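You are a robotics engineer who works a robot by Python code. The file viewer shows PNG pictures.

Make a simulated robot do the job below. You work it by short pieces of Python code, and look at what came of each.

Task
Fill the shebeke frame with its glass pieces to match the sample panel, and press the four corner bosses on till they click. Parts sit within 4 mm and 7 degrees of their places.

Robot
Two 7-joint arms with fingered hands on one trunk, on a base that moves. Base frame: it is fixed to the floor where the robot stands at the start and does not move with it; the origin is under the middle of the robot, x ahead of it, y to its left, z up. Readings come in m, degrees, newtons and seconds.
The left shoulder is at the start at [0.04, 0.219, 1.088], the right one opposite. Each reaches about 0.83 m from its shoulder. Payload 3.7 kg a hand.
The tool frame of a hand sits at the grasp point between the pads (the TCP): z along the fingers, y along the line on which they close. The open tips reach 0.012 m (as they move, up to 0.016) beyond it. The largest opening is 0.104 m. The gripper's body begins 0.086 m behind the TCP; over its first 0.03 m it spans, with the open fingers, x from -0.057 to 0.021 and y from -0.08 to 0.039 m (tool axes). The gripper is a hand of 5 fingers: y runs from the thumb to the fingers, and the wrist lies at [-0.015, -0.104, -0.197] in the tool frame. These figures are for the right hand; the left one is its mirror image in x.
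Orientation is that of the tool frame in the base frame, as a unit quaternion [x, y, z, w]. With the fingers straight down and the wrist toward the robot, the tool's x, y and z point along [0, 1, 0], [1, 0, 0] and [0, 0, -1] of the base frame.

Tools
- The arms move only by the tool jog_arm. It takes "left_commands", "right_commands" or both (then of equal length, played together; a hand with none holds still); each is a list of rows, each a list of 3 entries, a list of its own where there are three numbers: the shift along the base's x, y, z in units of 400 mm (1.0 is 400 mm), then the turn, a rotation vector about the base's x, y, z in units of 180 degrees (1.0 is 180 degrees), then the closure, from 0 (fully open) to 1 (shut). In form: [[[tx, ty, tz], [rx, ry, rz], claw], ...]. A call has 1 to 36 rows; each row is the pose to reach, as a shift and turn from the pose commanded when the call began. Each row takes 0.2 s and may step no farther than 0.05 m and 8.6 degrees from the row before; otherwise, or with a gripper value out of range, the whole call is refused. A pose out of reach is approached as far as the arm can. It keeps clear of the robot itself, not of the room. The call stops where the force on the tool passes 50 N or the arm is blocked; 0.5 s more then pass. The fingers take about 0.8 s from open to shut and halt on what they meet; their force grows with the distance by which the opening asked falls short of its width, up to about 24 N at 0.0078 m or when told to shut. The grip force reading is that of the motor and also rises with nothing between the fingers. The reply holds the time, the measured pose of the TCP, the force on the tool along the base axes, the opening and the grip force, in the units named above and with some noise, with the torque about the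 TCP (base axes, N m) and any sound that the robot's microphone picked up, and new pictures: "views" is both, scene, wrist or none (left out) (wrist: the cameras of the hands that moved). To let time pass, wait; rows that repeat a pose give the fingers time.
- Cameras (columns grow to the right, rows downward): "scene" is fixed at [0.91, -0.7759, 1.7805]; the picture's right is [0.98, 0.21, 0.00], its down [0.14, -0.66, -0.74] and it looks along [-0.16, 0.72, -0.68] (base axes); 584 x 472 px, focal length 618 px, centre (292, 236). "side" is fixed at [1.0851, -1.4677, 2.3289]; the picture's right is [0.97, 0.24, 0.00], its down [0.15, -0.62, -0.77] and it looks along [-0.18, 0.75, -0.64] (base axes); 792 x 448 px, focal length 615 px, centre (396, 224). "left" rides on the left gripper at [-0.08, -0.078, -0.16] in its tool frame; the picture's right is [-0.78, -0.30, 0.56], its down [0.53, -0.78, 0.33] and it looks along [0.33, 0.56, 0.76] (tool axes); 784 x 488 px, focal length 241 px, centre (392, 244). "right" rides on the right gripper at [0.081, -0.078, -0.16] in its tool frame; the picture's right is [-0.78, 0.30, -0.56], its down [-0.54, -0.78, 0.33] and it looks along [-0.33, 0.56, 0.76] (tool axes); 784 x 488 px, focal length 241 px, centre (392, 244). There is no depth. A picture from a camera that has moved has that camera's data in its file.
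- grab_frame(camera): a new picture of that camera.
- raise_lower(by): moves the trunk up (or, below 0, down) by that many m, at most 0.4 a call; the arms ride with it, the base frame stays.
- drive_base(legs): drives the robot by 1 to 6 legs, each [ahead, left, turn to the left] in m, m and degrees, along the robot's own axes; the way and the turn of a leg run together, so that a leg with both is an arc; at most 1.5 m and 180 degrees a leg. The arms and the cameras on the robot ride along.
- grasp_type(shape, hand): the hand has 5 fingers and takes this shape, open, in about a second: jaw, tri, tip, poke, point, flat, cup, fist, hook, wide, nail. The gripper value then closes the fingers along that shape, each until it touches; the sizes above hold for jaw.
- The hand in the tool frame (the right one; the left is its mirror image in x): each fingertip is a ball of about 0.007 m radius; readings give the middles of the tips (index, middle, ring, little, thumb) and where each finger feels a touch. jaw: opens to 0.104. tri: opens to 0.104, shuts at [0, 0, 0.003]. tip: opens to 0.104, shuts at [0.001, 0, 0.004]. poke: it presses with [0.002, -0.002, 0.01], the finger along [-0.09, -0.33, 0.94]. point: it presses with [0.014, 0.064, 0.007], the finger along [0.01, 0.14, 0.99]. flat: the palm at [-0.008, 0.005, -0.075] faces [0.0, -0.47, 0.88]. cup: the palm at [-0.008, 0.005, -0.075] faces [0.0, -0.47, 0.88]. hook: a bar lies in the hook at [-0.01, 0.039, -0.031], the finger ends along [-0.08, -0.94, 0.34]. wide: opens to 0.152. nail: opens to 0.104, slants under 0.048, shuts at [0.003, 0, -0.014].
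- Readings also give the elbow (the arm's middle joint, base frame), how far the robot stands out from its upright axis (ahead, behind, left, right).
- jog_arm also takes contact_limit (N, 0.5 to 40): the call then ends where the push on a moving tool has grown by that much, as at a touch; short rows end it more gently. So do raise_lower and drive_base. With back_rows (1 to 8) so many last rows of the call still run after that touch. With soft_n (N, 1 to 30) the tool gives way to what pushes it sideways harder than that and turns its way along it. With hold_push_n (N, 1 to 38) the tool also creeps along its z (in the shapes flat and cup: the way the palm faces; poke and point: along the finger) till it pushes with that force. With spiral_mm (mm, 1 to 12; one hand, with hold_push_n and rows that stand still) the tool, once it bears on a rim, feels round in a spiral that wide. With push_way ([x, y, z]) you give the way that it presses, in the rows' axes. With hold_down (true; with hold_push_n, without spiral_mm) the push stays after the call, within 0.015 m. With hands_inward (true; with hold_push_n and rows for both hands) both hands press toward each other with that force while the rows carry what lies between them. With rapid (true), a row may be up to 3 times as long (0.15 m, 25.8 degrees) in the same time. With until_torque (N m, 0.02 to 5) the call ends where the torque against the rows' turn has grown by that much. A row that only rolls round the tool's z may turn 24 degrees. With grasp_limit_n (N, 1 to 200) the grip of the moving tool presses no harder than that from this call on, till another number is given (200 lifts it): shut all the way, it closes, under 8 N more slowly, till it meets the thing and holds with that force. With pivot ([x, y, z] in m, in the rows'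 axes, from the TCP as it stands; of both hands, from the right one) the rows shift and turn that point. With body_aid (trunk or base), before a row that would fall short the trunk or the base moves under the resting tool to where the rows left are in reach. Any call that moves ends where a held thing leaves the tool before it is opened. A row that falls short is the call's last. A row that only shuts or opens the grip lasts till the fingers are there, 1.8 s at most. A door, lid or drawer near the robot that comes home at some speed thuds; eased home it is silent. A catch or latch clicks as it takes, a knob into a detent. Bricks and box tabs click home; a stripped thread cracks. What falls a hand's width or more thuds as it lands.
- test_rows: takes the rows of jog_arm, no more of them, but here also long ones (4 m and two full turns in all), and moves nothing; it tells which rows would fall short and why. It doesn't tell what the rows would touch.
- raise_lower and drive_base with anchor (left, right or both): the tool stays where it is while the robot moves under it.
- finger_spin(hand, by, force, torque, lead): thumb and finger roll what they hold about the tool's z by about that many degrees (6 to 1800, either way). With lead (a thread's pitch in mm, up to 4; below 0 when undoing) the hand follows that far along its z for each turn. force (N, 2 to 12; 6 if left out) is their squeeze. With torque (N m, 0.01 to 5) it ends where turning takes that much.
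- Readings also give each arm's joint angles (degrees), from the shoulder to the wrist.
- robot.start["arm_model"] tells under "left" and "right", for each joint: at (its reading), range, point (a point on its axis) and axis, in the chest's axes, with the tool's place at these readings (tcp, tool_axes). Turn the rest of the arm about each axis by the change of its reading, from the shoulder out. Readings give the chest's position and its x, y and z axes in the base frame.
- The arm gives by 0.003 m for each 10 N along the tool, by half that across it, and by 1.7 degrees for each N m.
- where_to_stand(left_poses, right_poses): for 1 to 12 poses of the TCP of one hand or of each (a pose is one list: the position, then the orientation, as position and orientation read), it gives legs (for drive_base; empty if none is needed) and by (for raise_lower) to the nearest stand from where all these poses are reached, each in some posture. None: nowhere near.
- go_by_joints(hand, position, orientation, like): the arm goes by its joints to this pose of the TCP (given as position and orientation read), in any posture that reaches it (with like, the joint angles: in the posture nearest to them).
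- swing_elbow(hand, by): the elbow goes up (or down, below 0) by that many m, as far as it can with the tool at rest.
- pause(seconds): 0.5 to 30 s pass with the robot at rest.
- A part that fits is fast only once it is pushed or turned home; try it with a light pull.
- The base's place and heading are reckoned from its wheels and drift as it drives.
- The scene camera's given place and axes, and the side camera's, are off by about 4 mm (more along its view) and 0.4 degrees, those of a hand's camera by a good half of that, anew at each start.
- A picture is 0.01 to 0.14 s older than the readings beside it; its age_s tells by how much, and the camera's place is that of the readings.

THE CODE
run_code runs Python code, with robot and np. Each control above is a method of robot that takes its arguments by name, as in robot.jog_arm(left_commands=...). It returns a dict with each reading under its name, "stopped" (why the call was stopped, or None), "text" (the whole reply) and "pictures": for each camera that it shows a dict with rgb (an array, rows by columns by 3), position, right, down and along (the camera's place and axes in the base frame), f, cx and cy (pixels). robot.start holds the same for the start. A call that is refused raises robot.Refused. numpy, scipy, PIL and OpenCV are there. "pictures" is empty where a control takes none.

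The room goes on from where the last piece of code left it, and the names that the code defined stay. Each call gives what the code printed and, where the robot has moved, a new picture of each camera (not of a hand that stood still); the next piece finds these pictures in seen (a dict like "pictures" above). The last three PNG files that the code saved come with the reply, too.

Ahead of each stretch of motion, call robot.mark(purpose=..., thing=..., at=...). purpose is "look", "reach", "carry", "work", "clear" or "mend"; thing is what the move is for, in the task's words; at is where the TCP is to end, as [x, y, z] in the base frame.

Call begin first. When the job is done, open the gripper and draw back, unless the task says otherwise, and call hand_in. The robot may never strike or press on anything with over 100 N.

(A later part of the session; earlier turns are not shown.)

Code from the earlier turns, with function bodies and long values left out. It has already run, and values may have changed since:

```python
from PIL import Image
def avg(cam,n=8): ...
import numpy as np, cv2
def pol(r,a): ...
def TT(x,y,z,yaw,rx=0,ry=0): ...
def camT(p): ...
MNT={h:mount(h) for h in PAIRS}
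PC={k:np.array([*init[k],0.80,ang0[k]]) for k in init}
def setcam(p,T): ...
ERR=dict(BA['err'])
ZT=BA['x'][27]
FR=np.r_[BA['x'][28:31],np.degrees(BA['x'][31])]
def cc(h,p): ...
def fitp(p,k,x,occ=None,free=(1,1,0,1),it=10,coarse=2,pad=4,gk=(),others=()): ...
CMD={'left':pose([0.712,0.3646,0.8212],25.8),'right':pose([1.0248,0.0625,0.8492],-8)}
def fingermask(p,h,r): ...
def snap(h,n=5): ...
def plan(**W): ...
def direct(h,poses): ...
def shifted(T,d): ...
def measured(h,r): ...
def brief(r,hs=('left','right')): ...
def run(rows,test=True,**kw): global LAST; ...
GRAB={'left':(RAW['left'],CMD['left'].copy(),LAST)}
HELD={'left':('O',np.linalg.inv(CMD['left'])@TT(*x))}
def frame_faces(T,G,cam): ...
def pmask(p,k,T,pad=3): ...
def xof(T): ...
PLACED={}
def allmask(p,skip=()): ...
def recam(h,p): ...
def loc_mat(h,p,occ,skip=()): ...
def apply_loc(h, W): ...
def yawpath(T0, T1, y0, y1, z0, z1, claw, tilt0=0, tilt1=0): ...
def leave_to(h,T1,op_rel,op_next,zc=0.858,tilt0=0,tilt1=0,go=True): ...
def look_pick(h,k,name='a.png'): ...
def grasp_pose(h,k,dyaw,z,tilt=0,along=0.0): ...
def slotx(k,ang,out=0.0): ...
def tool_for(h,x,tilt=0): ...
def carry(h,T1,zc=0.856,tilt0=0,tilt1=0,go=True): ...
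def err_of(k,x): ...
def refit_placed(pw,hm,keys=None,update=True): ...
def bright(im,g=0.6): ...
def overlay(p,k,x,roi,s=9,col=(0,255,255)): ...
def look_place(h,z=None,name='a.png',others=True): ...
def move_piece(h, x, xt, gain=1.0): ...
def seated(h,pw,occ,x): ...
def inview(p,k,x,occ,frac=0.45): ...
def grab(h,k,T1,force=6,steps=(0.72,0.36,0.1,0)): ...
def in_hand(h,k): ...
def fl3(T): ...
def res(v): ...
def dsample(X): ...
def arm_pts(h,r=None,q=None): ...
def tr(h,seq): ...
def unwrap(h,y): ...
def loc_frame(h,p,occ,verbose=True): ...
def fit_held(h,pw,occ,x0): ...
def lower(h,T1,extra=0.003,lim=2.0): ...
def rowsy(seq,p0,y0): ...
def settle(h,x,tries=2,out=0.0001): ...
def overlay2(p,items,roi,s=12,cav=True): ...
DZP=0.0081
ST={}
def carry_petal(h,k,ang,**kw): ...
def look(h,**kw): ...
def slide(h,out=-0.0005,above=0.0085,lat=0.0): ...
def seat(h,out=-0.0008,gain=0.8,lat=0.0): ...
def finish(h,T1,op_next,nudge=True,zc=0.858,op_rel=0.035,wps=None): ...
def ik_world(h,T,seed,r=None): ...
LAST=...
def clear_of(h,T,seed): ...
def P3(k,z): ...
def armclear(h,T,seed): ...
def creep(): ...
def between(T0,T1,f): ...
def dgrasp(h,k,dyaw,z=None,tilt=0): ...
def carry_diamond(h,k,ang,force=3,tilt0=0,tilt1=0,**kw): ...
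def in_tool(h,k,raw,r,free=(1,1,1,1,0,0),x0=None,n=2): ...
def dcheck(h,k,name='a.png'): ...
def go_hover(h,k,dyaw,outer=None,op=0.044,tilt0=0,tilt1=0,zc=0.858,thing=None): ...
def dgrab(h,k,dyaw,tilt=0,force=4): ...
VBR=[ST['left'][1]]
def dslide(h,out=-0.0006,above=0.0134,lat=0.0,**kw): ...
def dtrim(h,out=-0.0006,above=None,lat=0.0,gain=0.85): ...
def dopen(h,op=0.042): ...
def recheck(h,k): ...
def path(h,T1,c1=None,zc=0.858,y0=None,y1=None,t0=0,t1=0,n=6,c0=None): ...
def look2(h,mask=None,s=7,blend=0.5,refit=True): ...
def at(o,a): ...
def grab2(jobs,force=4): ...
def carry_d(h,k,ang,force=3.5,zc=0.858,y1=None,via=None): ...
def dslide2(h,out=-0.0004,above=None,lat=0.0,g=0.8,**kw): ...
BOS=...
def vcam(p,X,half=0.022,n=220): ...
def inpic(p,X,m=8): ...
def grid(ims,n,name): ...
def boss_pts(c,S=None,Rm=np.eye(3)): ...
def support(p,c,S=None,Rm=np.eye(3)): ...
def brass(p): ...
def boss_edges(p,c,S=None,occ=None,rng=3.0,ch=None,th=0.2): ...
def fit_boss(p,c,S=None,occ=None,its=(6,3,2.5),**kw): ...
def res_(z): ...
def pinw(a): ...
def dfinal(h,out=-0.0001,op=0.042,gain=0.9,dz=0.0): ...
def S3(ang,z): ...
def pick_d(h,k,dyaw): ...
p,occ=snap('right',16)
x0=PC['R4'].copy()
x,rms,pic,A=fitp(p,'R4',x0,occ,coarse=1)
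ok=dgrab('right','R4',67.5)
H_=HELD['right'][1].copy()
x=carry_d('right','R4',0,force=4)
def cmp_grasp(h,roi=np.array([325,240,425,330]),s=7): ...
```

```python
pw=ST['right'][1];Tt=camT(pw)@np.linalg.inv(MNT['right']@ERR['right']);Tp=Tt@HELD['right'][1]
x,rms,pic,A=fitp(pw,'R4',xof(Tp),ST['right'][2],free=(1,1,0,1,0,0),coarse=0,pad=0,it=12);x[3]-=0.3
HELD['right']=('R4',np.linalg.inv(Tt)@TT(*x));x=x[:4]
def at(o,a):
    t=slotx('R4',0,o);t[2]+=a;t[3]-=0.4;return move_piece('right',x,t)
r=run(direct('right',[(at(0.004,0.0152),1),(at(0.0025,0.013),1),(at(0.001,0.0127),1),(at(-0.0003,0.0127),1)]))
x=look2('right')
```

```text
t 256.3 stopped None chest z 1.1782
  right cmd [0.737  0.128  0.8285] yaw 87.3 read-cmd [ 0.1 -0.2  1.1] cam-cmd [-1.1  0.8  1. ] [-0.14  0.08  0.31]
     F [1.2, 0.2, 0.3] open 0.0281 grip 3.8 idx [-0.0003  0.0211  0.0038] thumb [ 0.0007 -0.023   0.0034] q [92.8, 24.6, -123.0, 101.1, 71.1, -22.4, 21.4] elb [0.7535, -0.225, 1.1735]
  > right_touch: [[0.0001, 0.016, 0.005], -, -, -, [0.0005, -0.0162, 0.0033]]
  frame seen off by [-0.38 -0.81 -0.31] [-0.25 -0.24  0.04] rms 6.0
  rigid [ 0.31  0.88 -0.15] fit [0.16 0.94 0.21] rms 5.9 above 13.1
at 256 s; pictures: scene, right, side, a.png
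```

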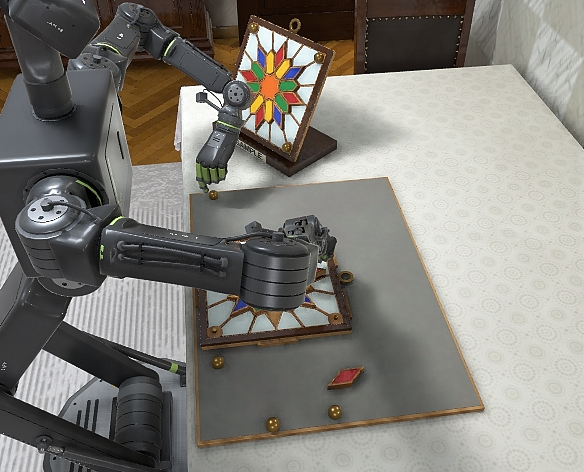

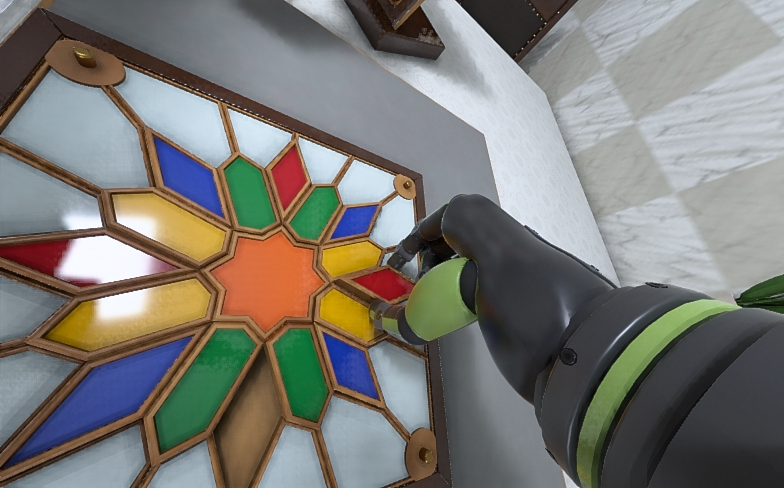

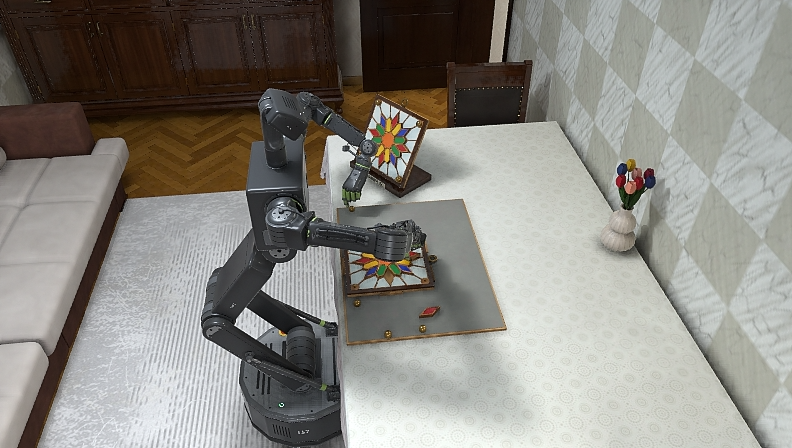

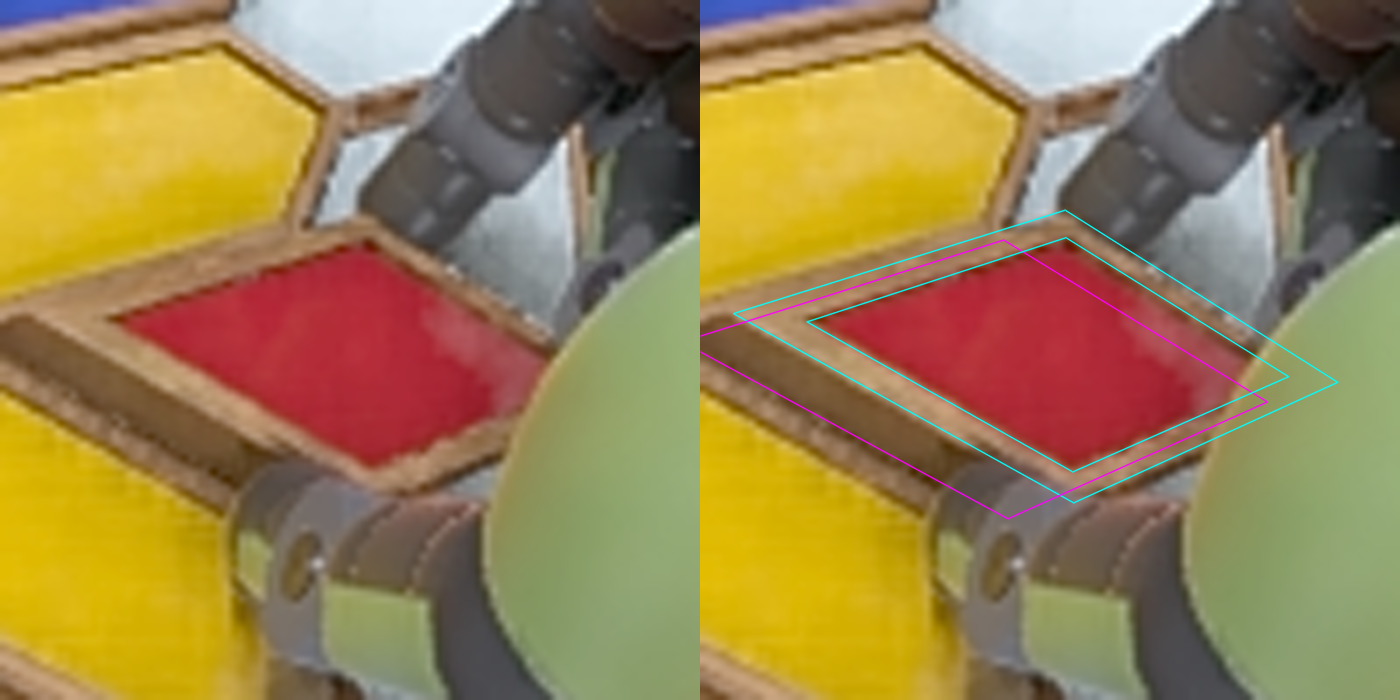

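```python
x=ST['right'][0];t=slotx('R4',0,-0.0002);t[2]=x[2]-0.0002;t[:2]+=pol(0.0001,t[3]+90);t[3]-=0.2
r=run(direct('right',[(move_piece('right',x,t,gain=0.8),1)]));x=look2('right')
```

```text
t 256.8 stopped None chest z 1.1782
  right cmd [0.7371 0.1283 0.8287] yaw 87.4 read-cmd [ 0.1 -0.6  0.7] cam-cmd [-1.4  0.4  0.7] [-0.12  0.2  -0.28]
     F [0.1, -0.7, -0.9] open 0.0281 grip 4.2 idx [-0.0003  0.0211  0.0038] thumb [ 0.0007 -0.023   0.0034] q [92.6, 24.7, -122.8, 101.2, 70.3, -22.7, 22.4] elb [0.7557, -0.2297, 1.1747]
  > right_touch: [[-0.0004, 0.0162, 0.0038], -, -, -, [-0.0002, -0.016, 0.0025]]
  frame seen off by [ 0.43 -0.31 -0.14] [-0.15 -0.24  0.07] rms 6.2
  rigid [-0.36  0.79 -0.18] fit [-0.52  0.85  0.18] rms 6.1 above 13.1
at 257 s; pictures: scene, side, a.png
```

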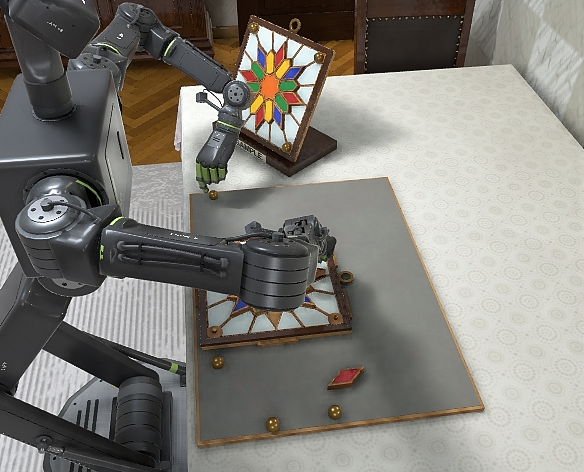

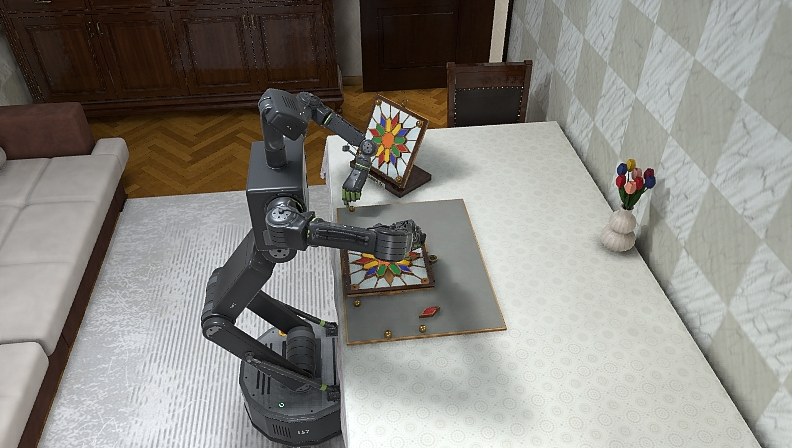

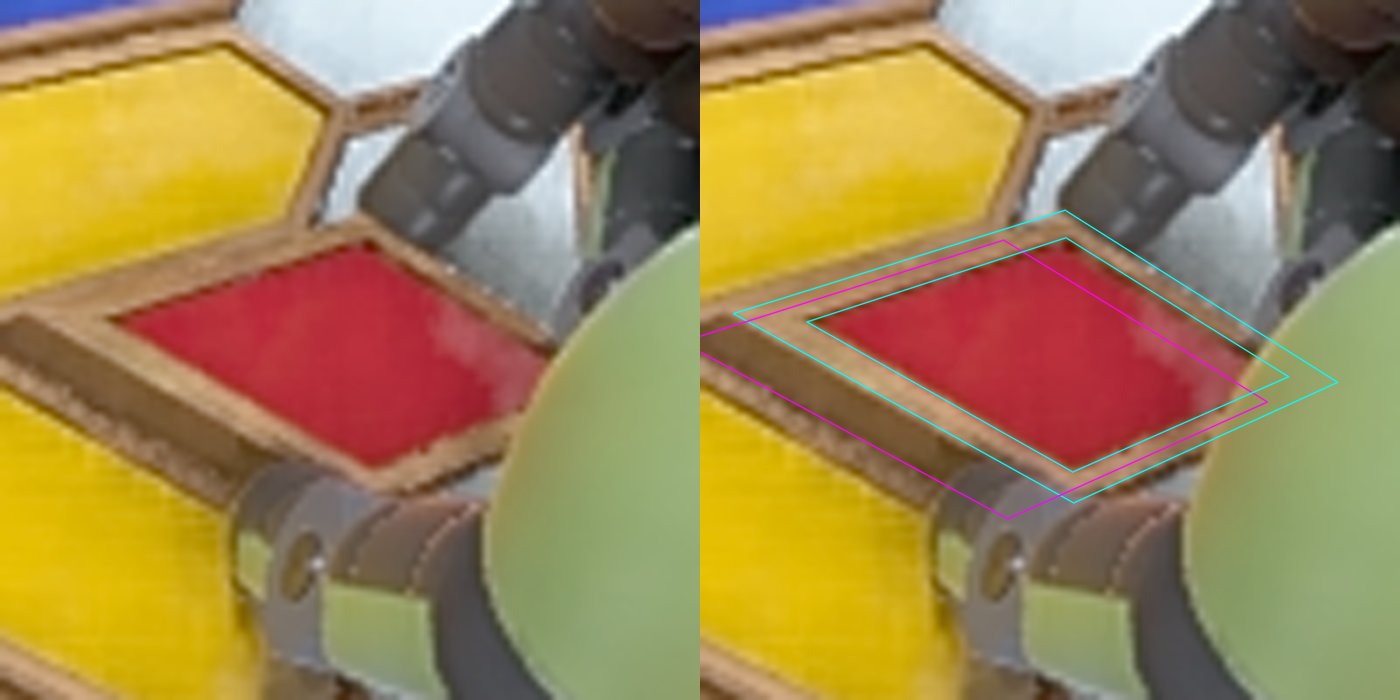

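```python
pw,occ=ST['right'][1:3];Tt=camT(pw)@np.linalg.inv(MNT['right']@ERR['right'])
hm=occ|pmask(pw,'R4',Tt@HELD['right'][1],1)
for k in ('Y2','Y3','O','B1','B2'):
    x_,rms,pic,A=fitp(pw,k,PLACED[k],hm,pad=-1,coarse=0,it=12);print(k,err_of(k,x_),'was',err_of(k,PLACED[k]),round(rms,1))
Image.fromarray(cv2.resize(bright(pw['rgb'][235:345,305:425],0.7),None,fx=10,fy=10,interpolation=cv2.INTER_CUBIC)).save('a.png')
```

```text
Y2 [ 0.18  0.94 -0.72] was [ 0.22  0.81 -1.26] 8.2
Y3 [-0.47  0.37 -0.43] was [-0.47 -0.26 -0.98] 9.2
O [-0.53  0.01  0.13] was [-0.58  0.14 -0.  ] 7.1
B1 [0.93 0.11 0.43] was [0.97 0.01 0.73] 9.8
B2 [-0.45  0.04 -0.5 ] was [-0.57  0.1  -0.61] 7.3
at 257 s; pictures: a.png
```

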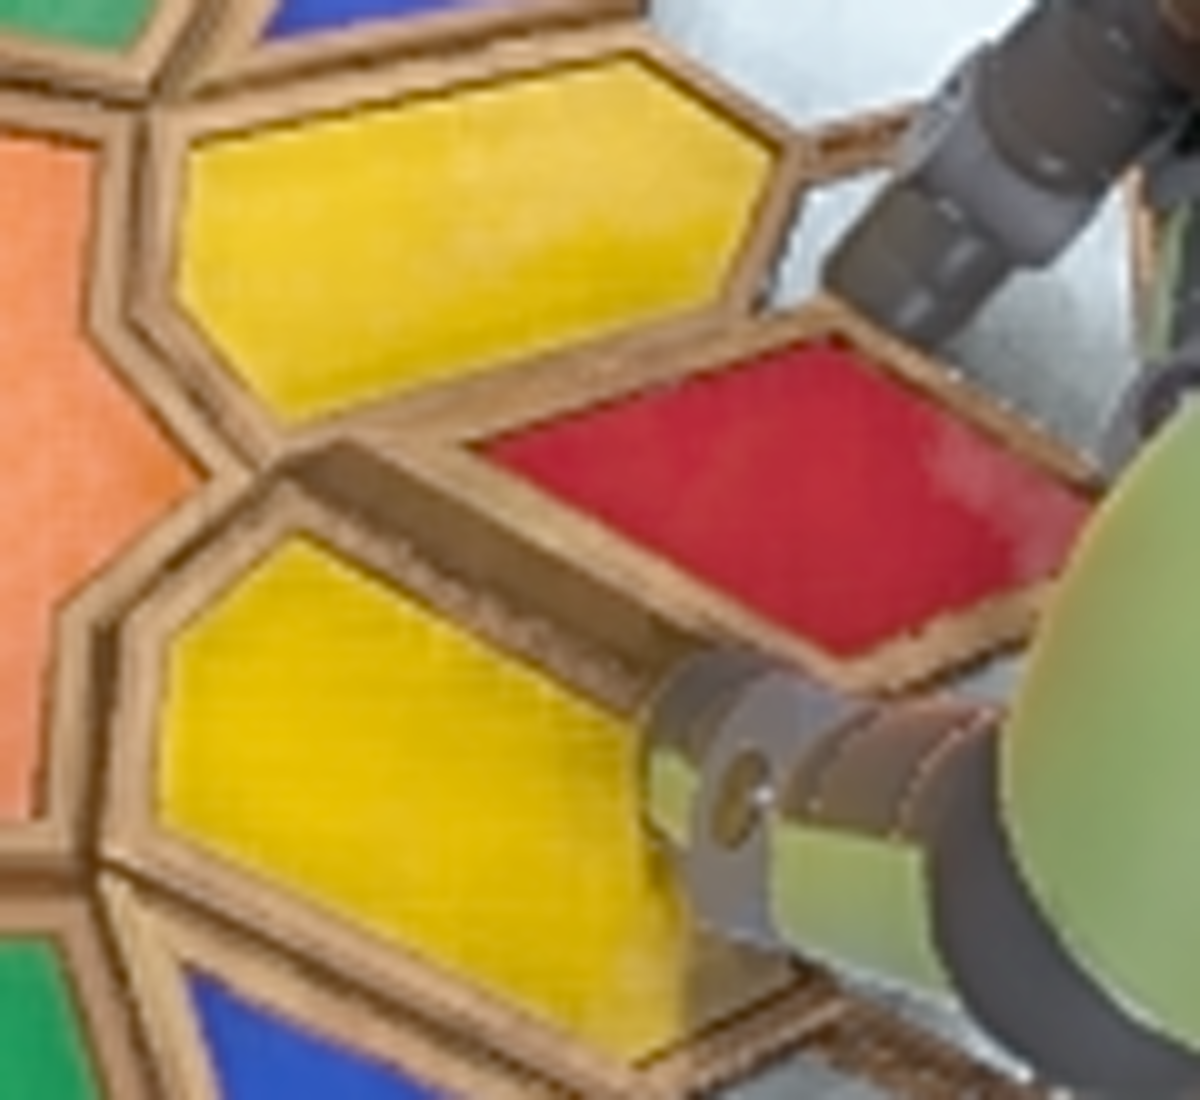

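```python
xs,pw,occ=dopen('right')
```

```text
t 258.1 stopped None chest z 1.1782
  right cmd [0.7366 0.1287 0.8289] yaw 87.5 read-cmd [ 0.5 -1.1  0.5] cam-cmd [-1.1 -0.   0.5] [-0.13  0.23 -0.48]
     F [1.2, 0.1, -0.4] open 0.0422 grip 0.2 idx [-0.0002  0.0284  0.0042] thumb [ 0.     -0.0289  0.0029] q [92.6, 24.7, -122.8, 101.3, 70.3, -22.8, 22.5] elb [0.7557, -0.2297, 1.1747]
  frame seen off by [ 0.3  -0.55  0.17] [ 0.48 -0.09  0.  ] rms 6.2
  as seated [0.48 1.03 0.3 ] rms 9.4 | free [-0.39  0.74  0.82] dz 1.3 [-0.1  1.8] rms 9.3
at 258 s; pictures: scene, right, side, a.png
```

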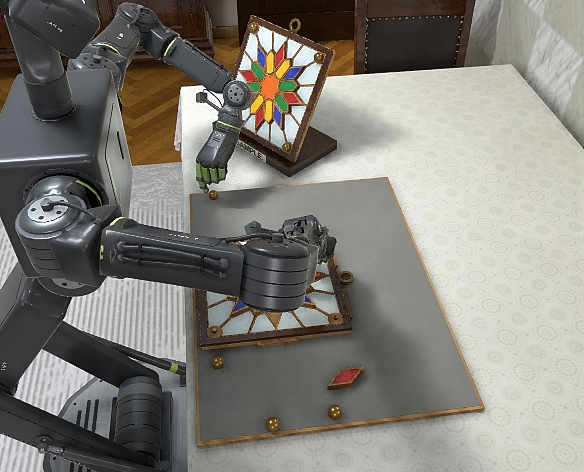

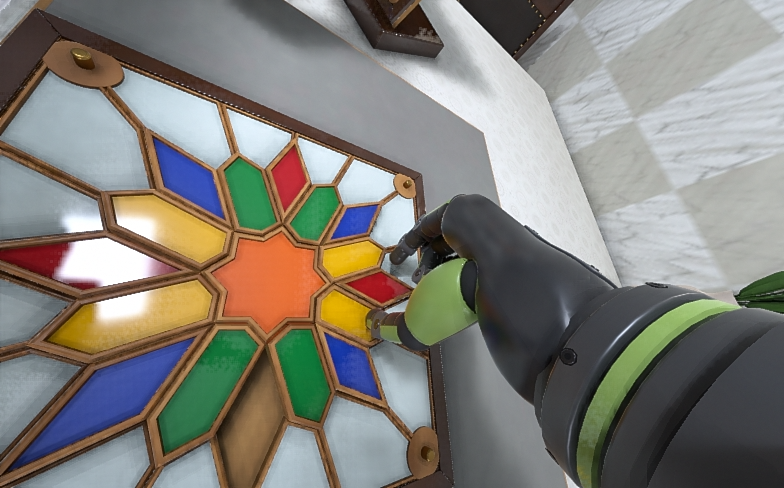

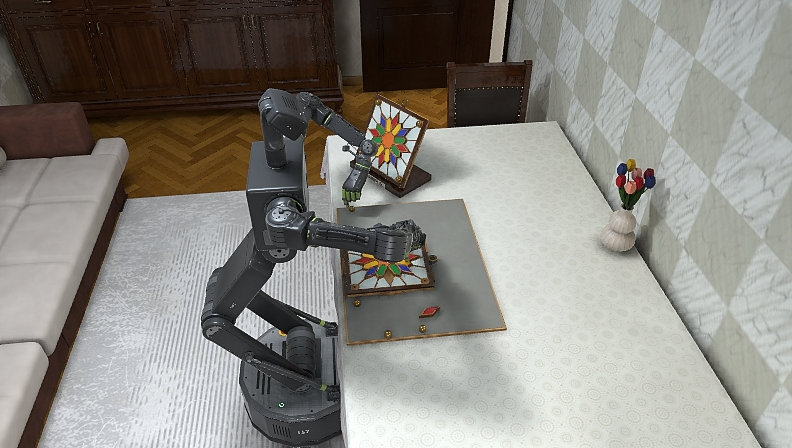

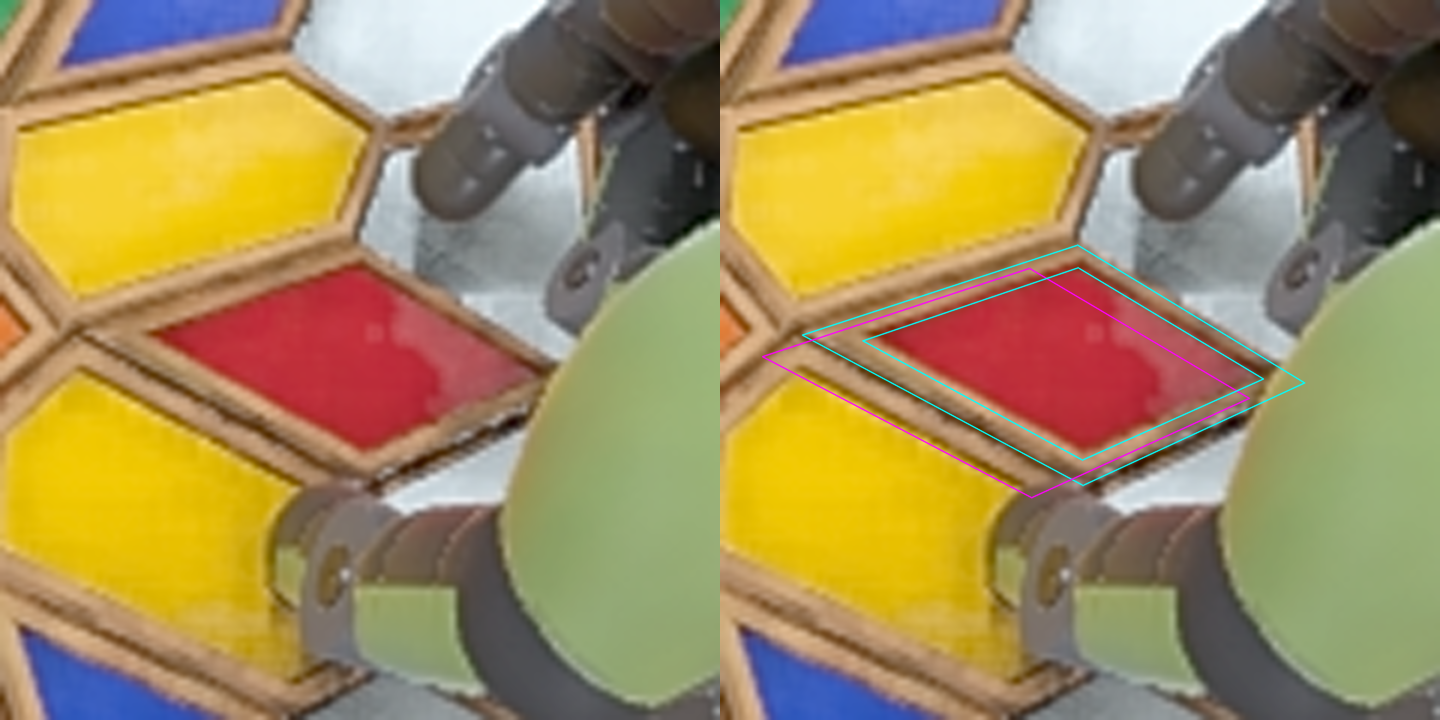

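```python
r=go_hover('right','R2',67.5,outer=44)
p,occ=snap('right',10);W,_=loc_frame('right',p,occ);pw=setcam(p,W@camT(p));VBR.append(pw)
Tt=camT(pw)@np.linalg.inv(MNT['right']@ERR['right']);print(np.round((Tt-CMD['right'])[:3,3]*1000,2))
x,rms,pic,A=fitp(pw,'R2',PC['R2'],occ,coarse=2);print(x,(x-PC['R2'])[:2]*1000)
```

```text
t 261.3 stopped None chest z 1.1742
  right cmd [ 0.8599 -0.1032  0.828 ] yaw 111.4 read-cmd [-0.2  0.2  0.5] cam-cmd [-1.2  0.5  0.8] [-0.22  0.29  0.13]
     F [-0.1, -0.5, -1.0] open 0.0437 grip 0.1 idx [-0.0005  0.0285  0.0041] thumb [-0.0009 -0.0297  0.0028] q [82.5, 53.4, -106.6, 79.4, 130.1, -56.9, -84.5] elb [0.7104, -0.381, 1.1354]
  by [] hand is off by [0. 0. 0.] [0. 0. 0.] res None
   R2 [ 0.8605 -0.1015  0.8028 43.7379] moved [1.1 1.4] -0.2 rms 4.6
  frame seen off by [1.8  0.38 0.75] [-0.11  0.1  -0.32] rms 6.2
[-1.32  0.08 -0.94]
[ 0.85892747 -0.10192117  0.80282328 43.910706  ] [-1.62128344 -0.46969053]
at 261 s; pictures: scene, right, side, a.png
```

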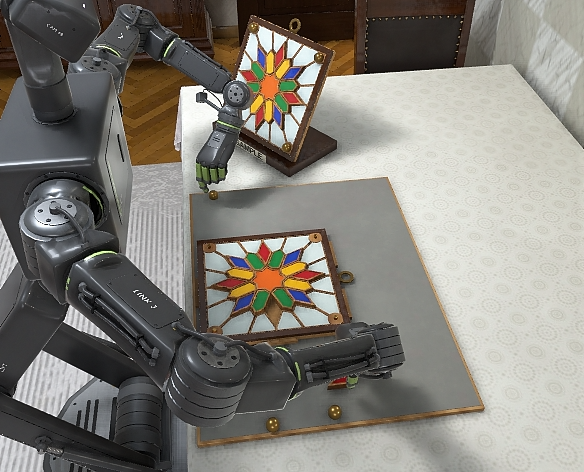

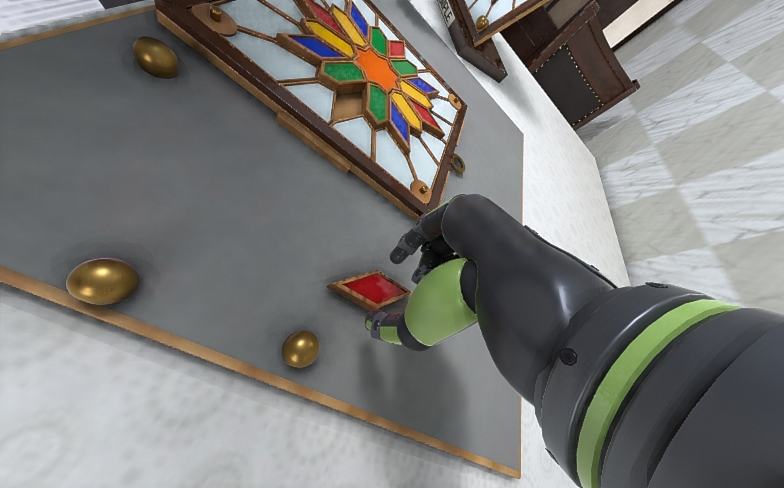

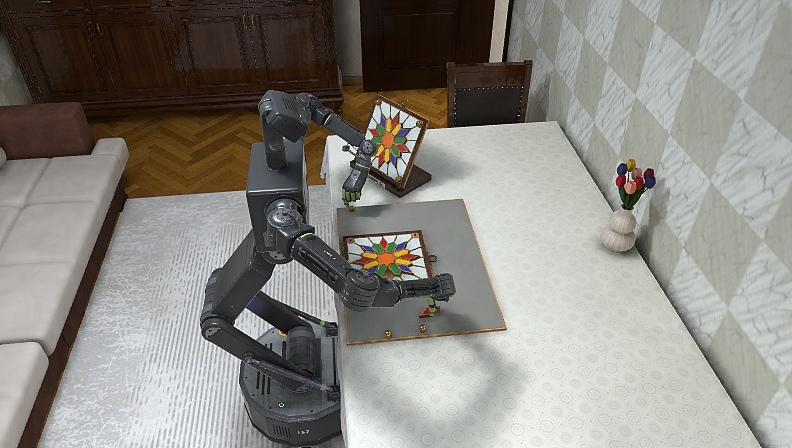

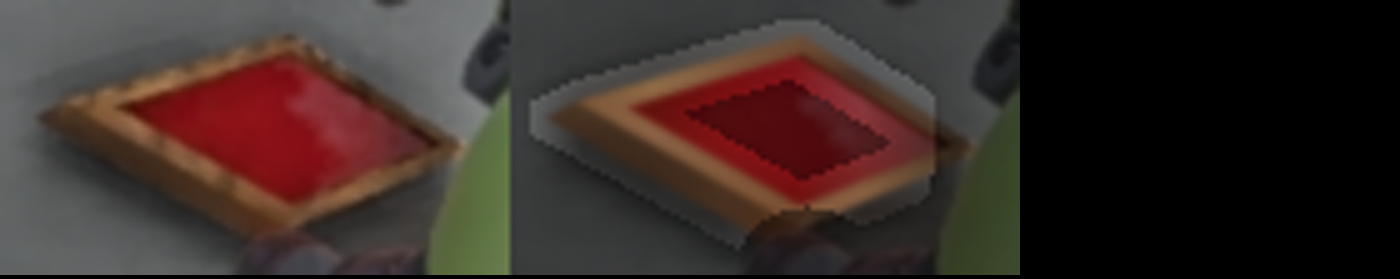

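```python
apply_loc('right',W);PC['R2']=x[:4].copy()
for k in ('b2','b3','b4'):
    o=fit_boss(pw,BOS[k]);print(k,np.round(o[0],4),o[1:3],np.round((o[0]-BOS[k])*1000,1))
if pick_d('right','R2',67.5): x=carry_d('right','R2',-90,force=4)
```

```text
b2 [ 0.6148 -0.119   0.7886] (0.570380403851504, 48) [ 1.7 -1.3  0. ]
b3 [ 0.8503 -0.1756  0.7886] (0.394686494584225, 48) [ 0.6 -1.4  0. ]
b4 [ 0.7487 -0.2239  0.7886] (0.5651956117011824, 40) [ 1.9 -0.9  0. ]
t 263.9 stopped None chest z 1.1742
  right cmd [ 0.859  -0.1013  0.8057] yaw 111.4 read-cmd [-0.3 -0.5  3.2] cam-cmd [-0.3  0.9  2.2] [-0.21  0.24  0.19]
     F [0.8, 0.2, 0.3] open 0.0287 grip 4.2 idx [-0.0001  0.02    0.0043] thumb [ 0.0005 -0.0224  0.0034] q [79.4, 51.9, -105.9, 77.1, 130.1, -55.6, -86.2] elb [0.7135, -0.3715, 1.1232]
  > right_touch: [[-0.0005, 0.015, 0.0041], -, -, -, [-0.0002, -0.0159, 0.0033]]
  by [] hand is off by [0. 0. 0.] [0. 0. 0.] res None
  held R2 shift on closing [-0.11 -0.62] -0.24 in tool [ 0.63 -1.04  2.88] rms 4.6
  frame seen off by [ 0.06  0.52 -0.8 ] [-0.15  0.09 -0.33] rms 7.0
[ 0.8595 -0.1013  0.8062] [0.8587, -0.1018, 0.8089]
by frame [ 0.42 -0.86  3.4 ] 4.542947928913274
t 268.2 stopped None chest z 1.1763
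  right cmd [0.6915 0.0164 0.8344] yaw -1.4 read-cmd [ 0.  -0.7  2.4] cam-cmd [-0.7 -0.8  1.6] [ 0.05 -0.1   0.17]
     F [0.1, -0.1, 0.0] open 0.0258 grip 3.6 idx [-0.0001  0.02    0.0043] thumb [-0.0008 -0.022   0.0026] q [72.1, 27.1, -105.6, 129.0, 32.5, -104.6, 125.4] elb [0.7411, -0.243, 1.0721]
  > right_touch: [[0.001, 0.0145, 0.0042], -, -, -, [-0.001, -0.0167, 0.003]]
  frame seen off by [-0.06  0.89 -0.88] [-0.14  0.11  0.4 ] rms 6.6
  held R2 out/left/turn [ 7.6  -1.15  0.14] above seat 19.6 lowest over white 9.4 | vs grasp [-0.23 -2.01] [ 0.   -6.15] rms 5.4
   laid O out/left/turn [-0.43 -0.52  0.03] was [-0.58  0.14 -0.  ] rms 6.6
   laid G3 out/left/turn [ 0.8   0.46 -0.56] was [ 0.67  0.02 -0.48] rms 6.1
   laid G4 out/left/turn [ 1.05  0.14 -0.07] was [0.72 0.07 0.02] rms 5.3
   laid G2 out/left/turn [ 0.27  0.3  -0.09] was [ 0.71  0.31 -0.04] rms 8.4
   laid Y4 out/left/turn [0.41 0.56 0.24] was [0.48 0.03 0.34] rms 6.2
   laid Y1 out/left/turn [ 0.69 -0.12 -0.33] was [ 1.13 -0.4  -0.02] rms 7.6
   laid Y2 out/left/turn [ 0.58 -0.09 -0.36] was [ 0.22  0.81 -1.26] rms 6.8
   laid G1 out/left/turn [ 0.27  0.02 -0.67] was [ 0.66  0.47 -0.74] rms 6.8
   laid B4 out/left/turn [-0.62  0.09 -0.33] was [-1.01  0.29 -0.36] rms 8.8
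   laid B3 out/left/turn [ 0.26  0.49 -0.14] was [ 0.28  0.3  -0.24] rms 6.3
   laid R1 out/left/turn [-0.31  0.75  0.15] was [-0.82  1.17 -0.03] rms 5.4
   laid Y3 out/left/turn [-0.45  0.05 -0.69] was [-0.47 -0.26 -0.98] rms 7.1
   laid B1 out/left/turn [ 0.68 -0.24  0.12] was [0.97 0.01 0.73] rms 7.9
   laid B2 out/left/turn [-0.14 -0.07 -0.5 ] was [-0.57  0.1  -0.61] rms 6.4
   laid R3 out/left/turn [ 0.1   0.46 -0.16] was [ 0.74  0.73 -0.17] rms 7.1
   laid R4 out/left/turn [0.22 0.54 0.12] was [0.48 1.03 0.3 ] rms 4.7
at 268 s; pictures: scene, right, side, a.png
```

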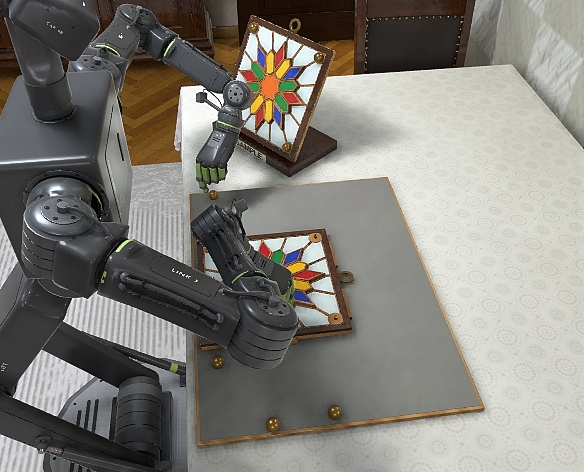

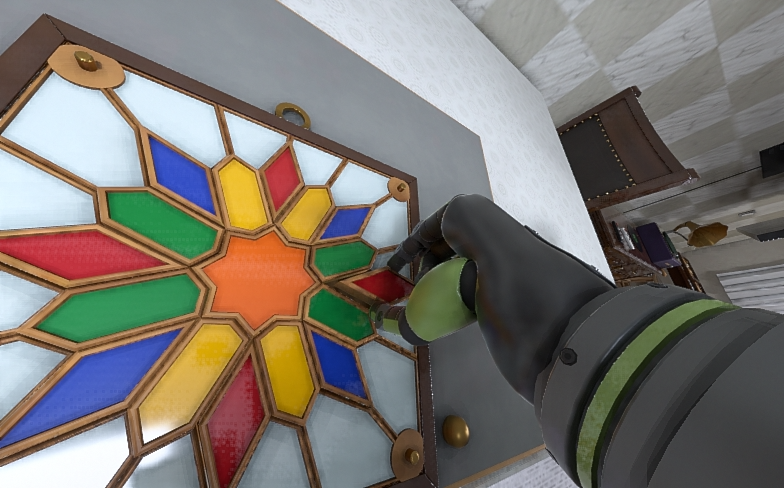

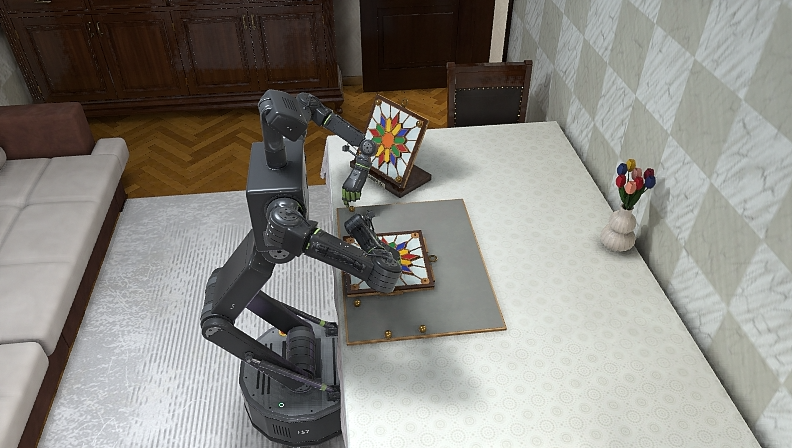

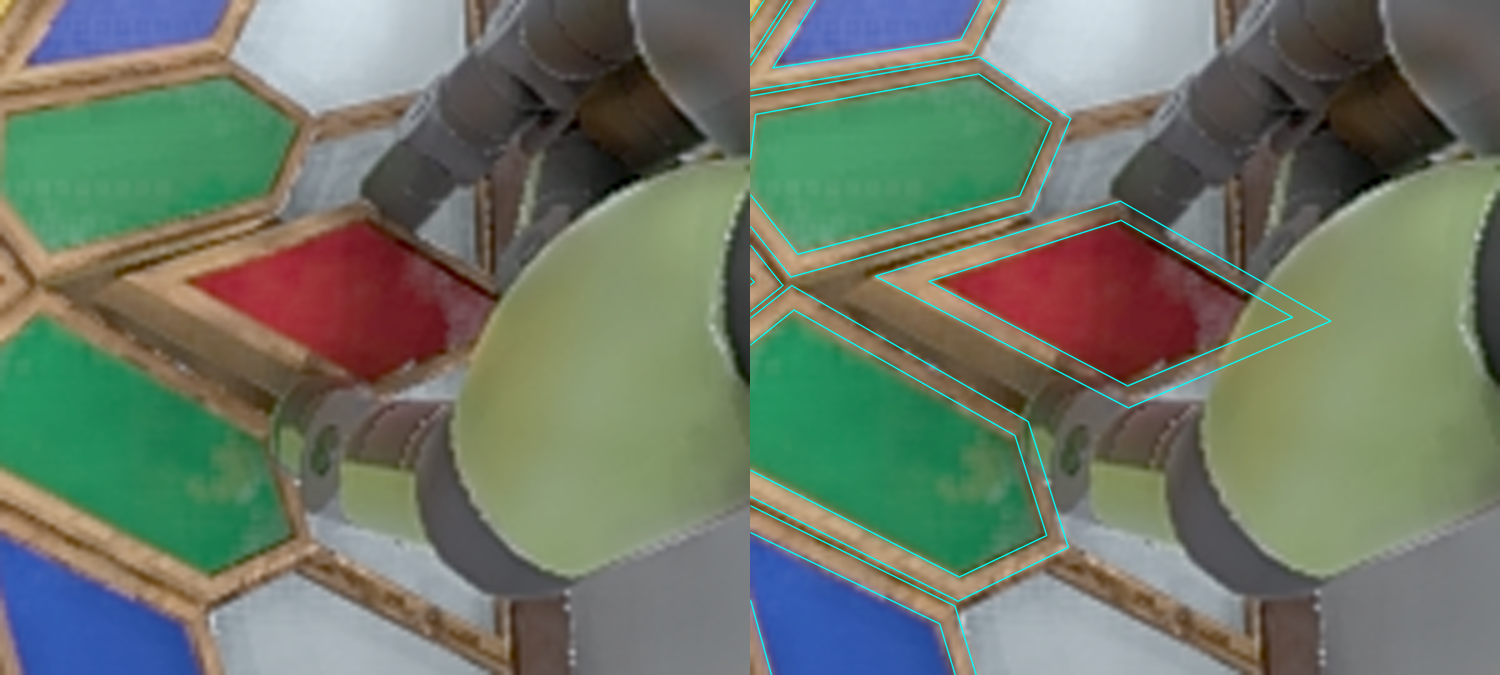

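```python
VBR.append(ST['right'][1]);cmp_grasp('right')
```

```text
rigid [ 5.8  -0.23  0.14]
[ 6.54 -0.95  2.05] 19.6 [ 0.4 -0.1] 5.266346378360872
[9.22 0.41 1.87] 14.9 [ 2.3 -2.7] 5.036581654030304
at 268 s; pictures: a.png
```

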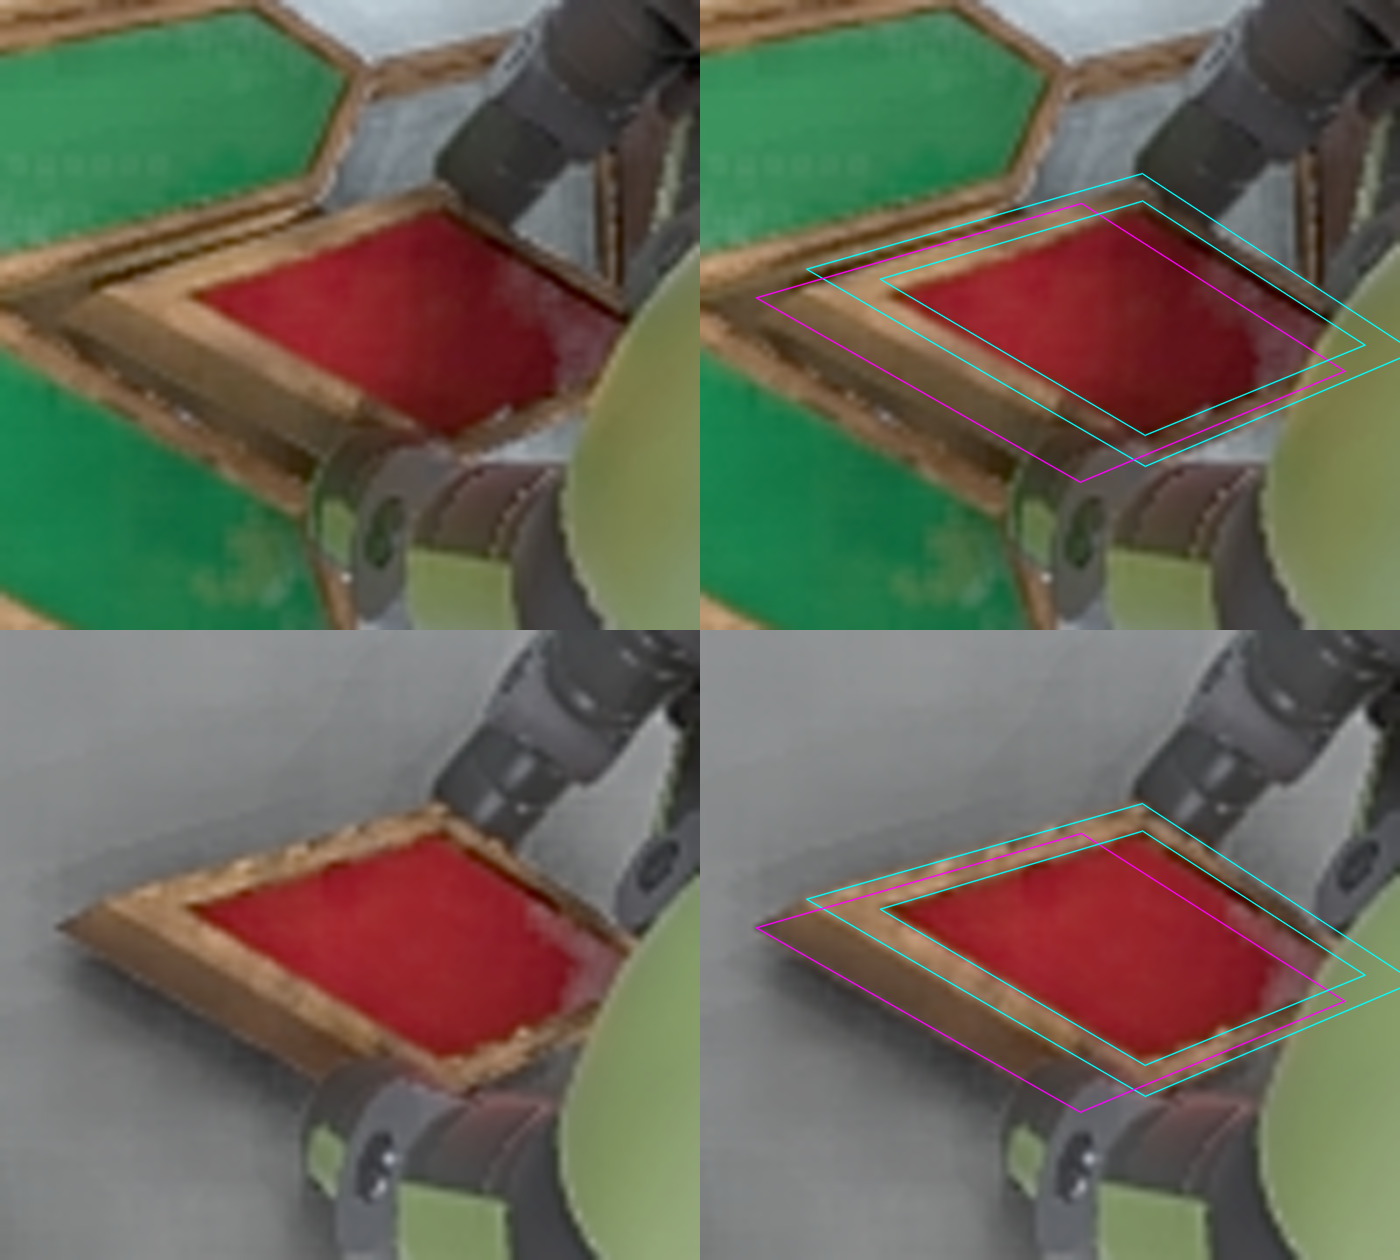

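```python
def rehold(h):
    k=HELD[h][0];pw=ST[h][1];Tt=camT(pw)@np.linalg.inv(MNT[h]@ERR[h]);Tp=Tt@HELD[h][1]
    x,rms,pic,A=fitp(pw,k,xof(Tp),ST[h][2],free=(1,1,0,1,0,0),coarse=0,pad=0,it=12)
    HELD[h]=(k,np.linalg.inv(Tt)@TT(*x));ST[h]=(x[:4],)+ST[h][1:3];return x[:4]
x=rehold('right');x[3]-=0.2
def at(o,a):
    t=slotx('R2',-90,o);t[2]+=a;t[:2]+=pol(-0.0001,t[3]+90);return move_piece('right',x,t)
r=run(direct('right',[(at(0.0045,0.016),1),(at(0.0025,0.0133),1),(at(0.001,0.0127),1),(at(-0.0003,0.0126),1)]))
x=look2('right',blend=1.0)
```

```text
t 269.6 stopped None chest z 1.1762
  right cmd [0.6899 0.0222 0.8285] yaw -3.1 read-cmd [-1.7  1.3  1.6] cam-cmd [-0.5  0.6  0.6] [-0.06 -0.04 -0.19]
     F [-1.2, -0.6, -0.4] open 0.0258 grip 3.8 idx [-0.0001  0.02    0.0043] thumb [-0.0001 -0.0218  0.0029] q [70.7, 25.0, -105.0, 126.7, 32.8, -105.9, 127.1] elb [0.737, -0.2349, 1.0653]
  > right_touch: [[-0.0002, 0.0148, 0.0037], -, -, -, [0.0, -0.0175, 0.0026]]
  frame seen off by [-0.48 -0.51 -0.51] [0.27 0.4  0.27] rms 6.9
  rigid [-0.76  0.02 -0.07] fit [-1.26  0.23 -0.45] rms 6.0 above 13.7
at 270 s; pictures: scene, right, side, a.png
```

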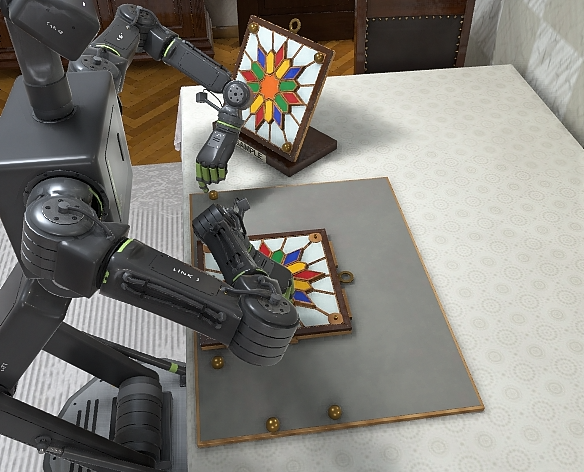

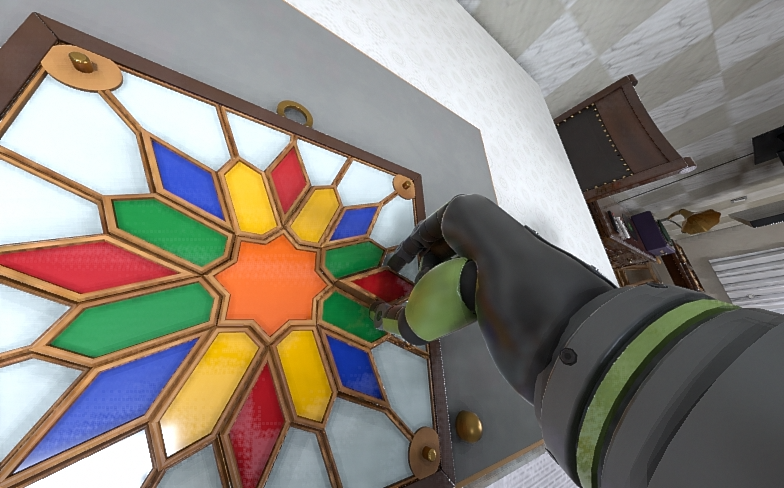

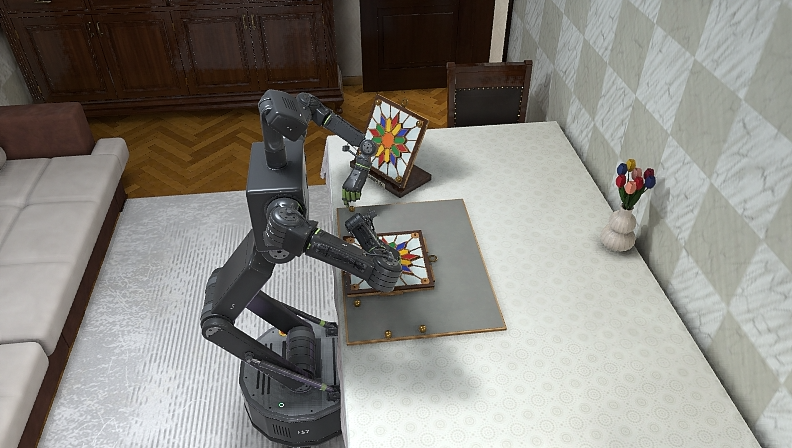

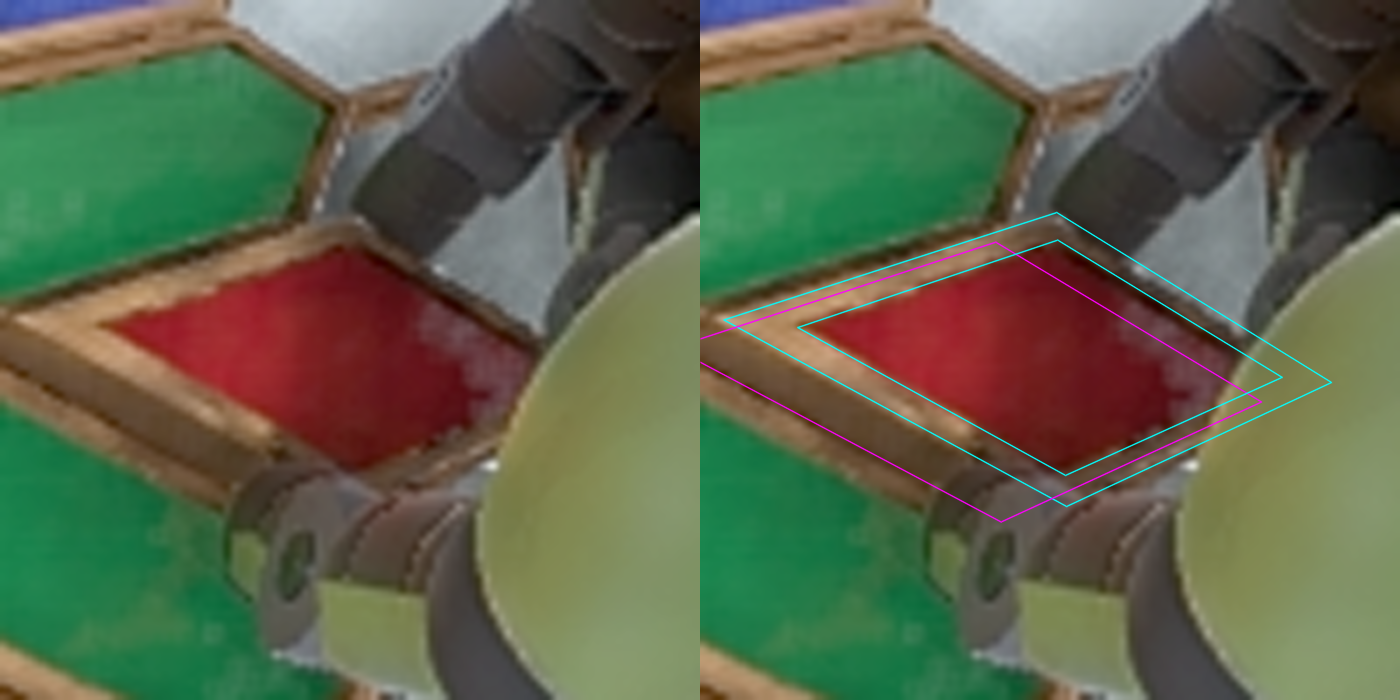

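```python
xs,pw,occ=dfinal('right',out=-0.0005,dz=-0.0005,gain=0.8);VBR.append(pw)
```

```text
t 271.3 stopped None chest z 1.1762
  right cmd [0.6899 0.0221 0.8291] yaw -3.0 read-cmd [ 0.  -1.1 -0.3] cam-cmd [ 1.2 -0.6  0.1] [-0.14 -0.03  0.18]
     F [-0.6, 0.0, 0.6] open 0.0401 grip 0.1 idx [0.0003 0.0284 0.0058] thumb [-0.0002 -0.0286  0.0025] q [70.8, 25.4, -105.3, 126.9, 32.5, -105.4, 126.6] elb [0.7365, -0.2349, 1.0645]
  frame seen off by [0.01 0.61 1.06] [-0.2   0.33  0.14] rms 7.0
  as seated [ 1.48  0.28 -0.29] rms 6.9 | free [1.44 0.53 0.03] dz -0.4 [1.2 0.5] rms 6.7
at 271 s; pictures: scene, right, side, a.png
```

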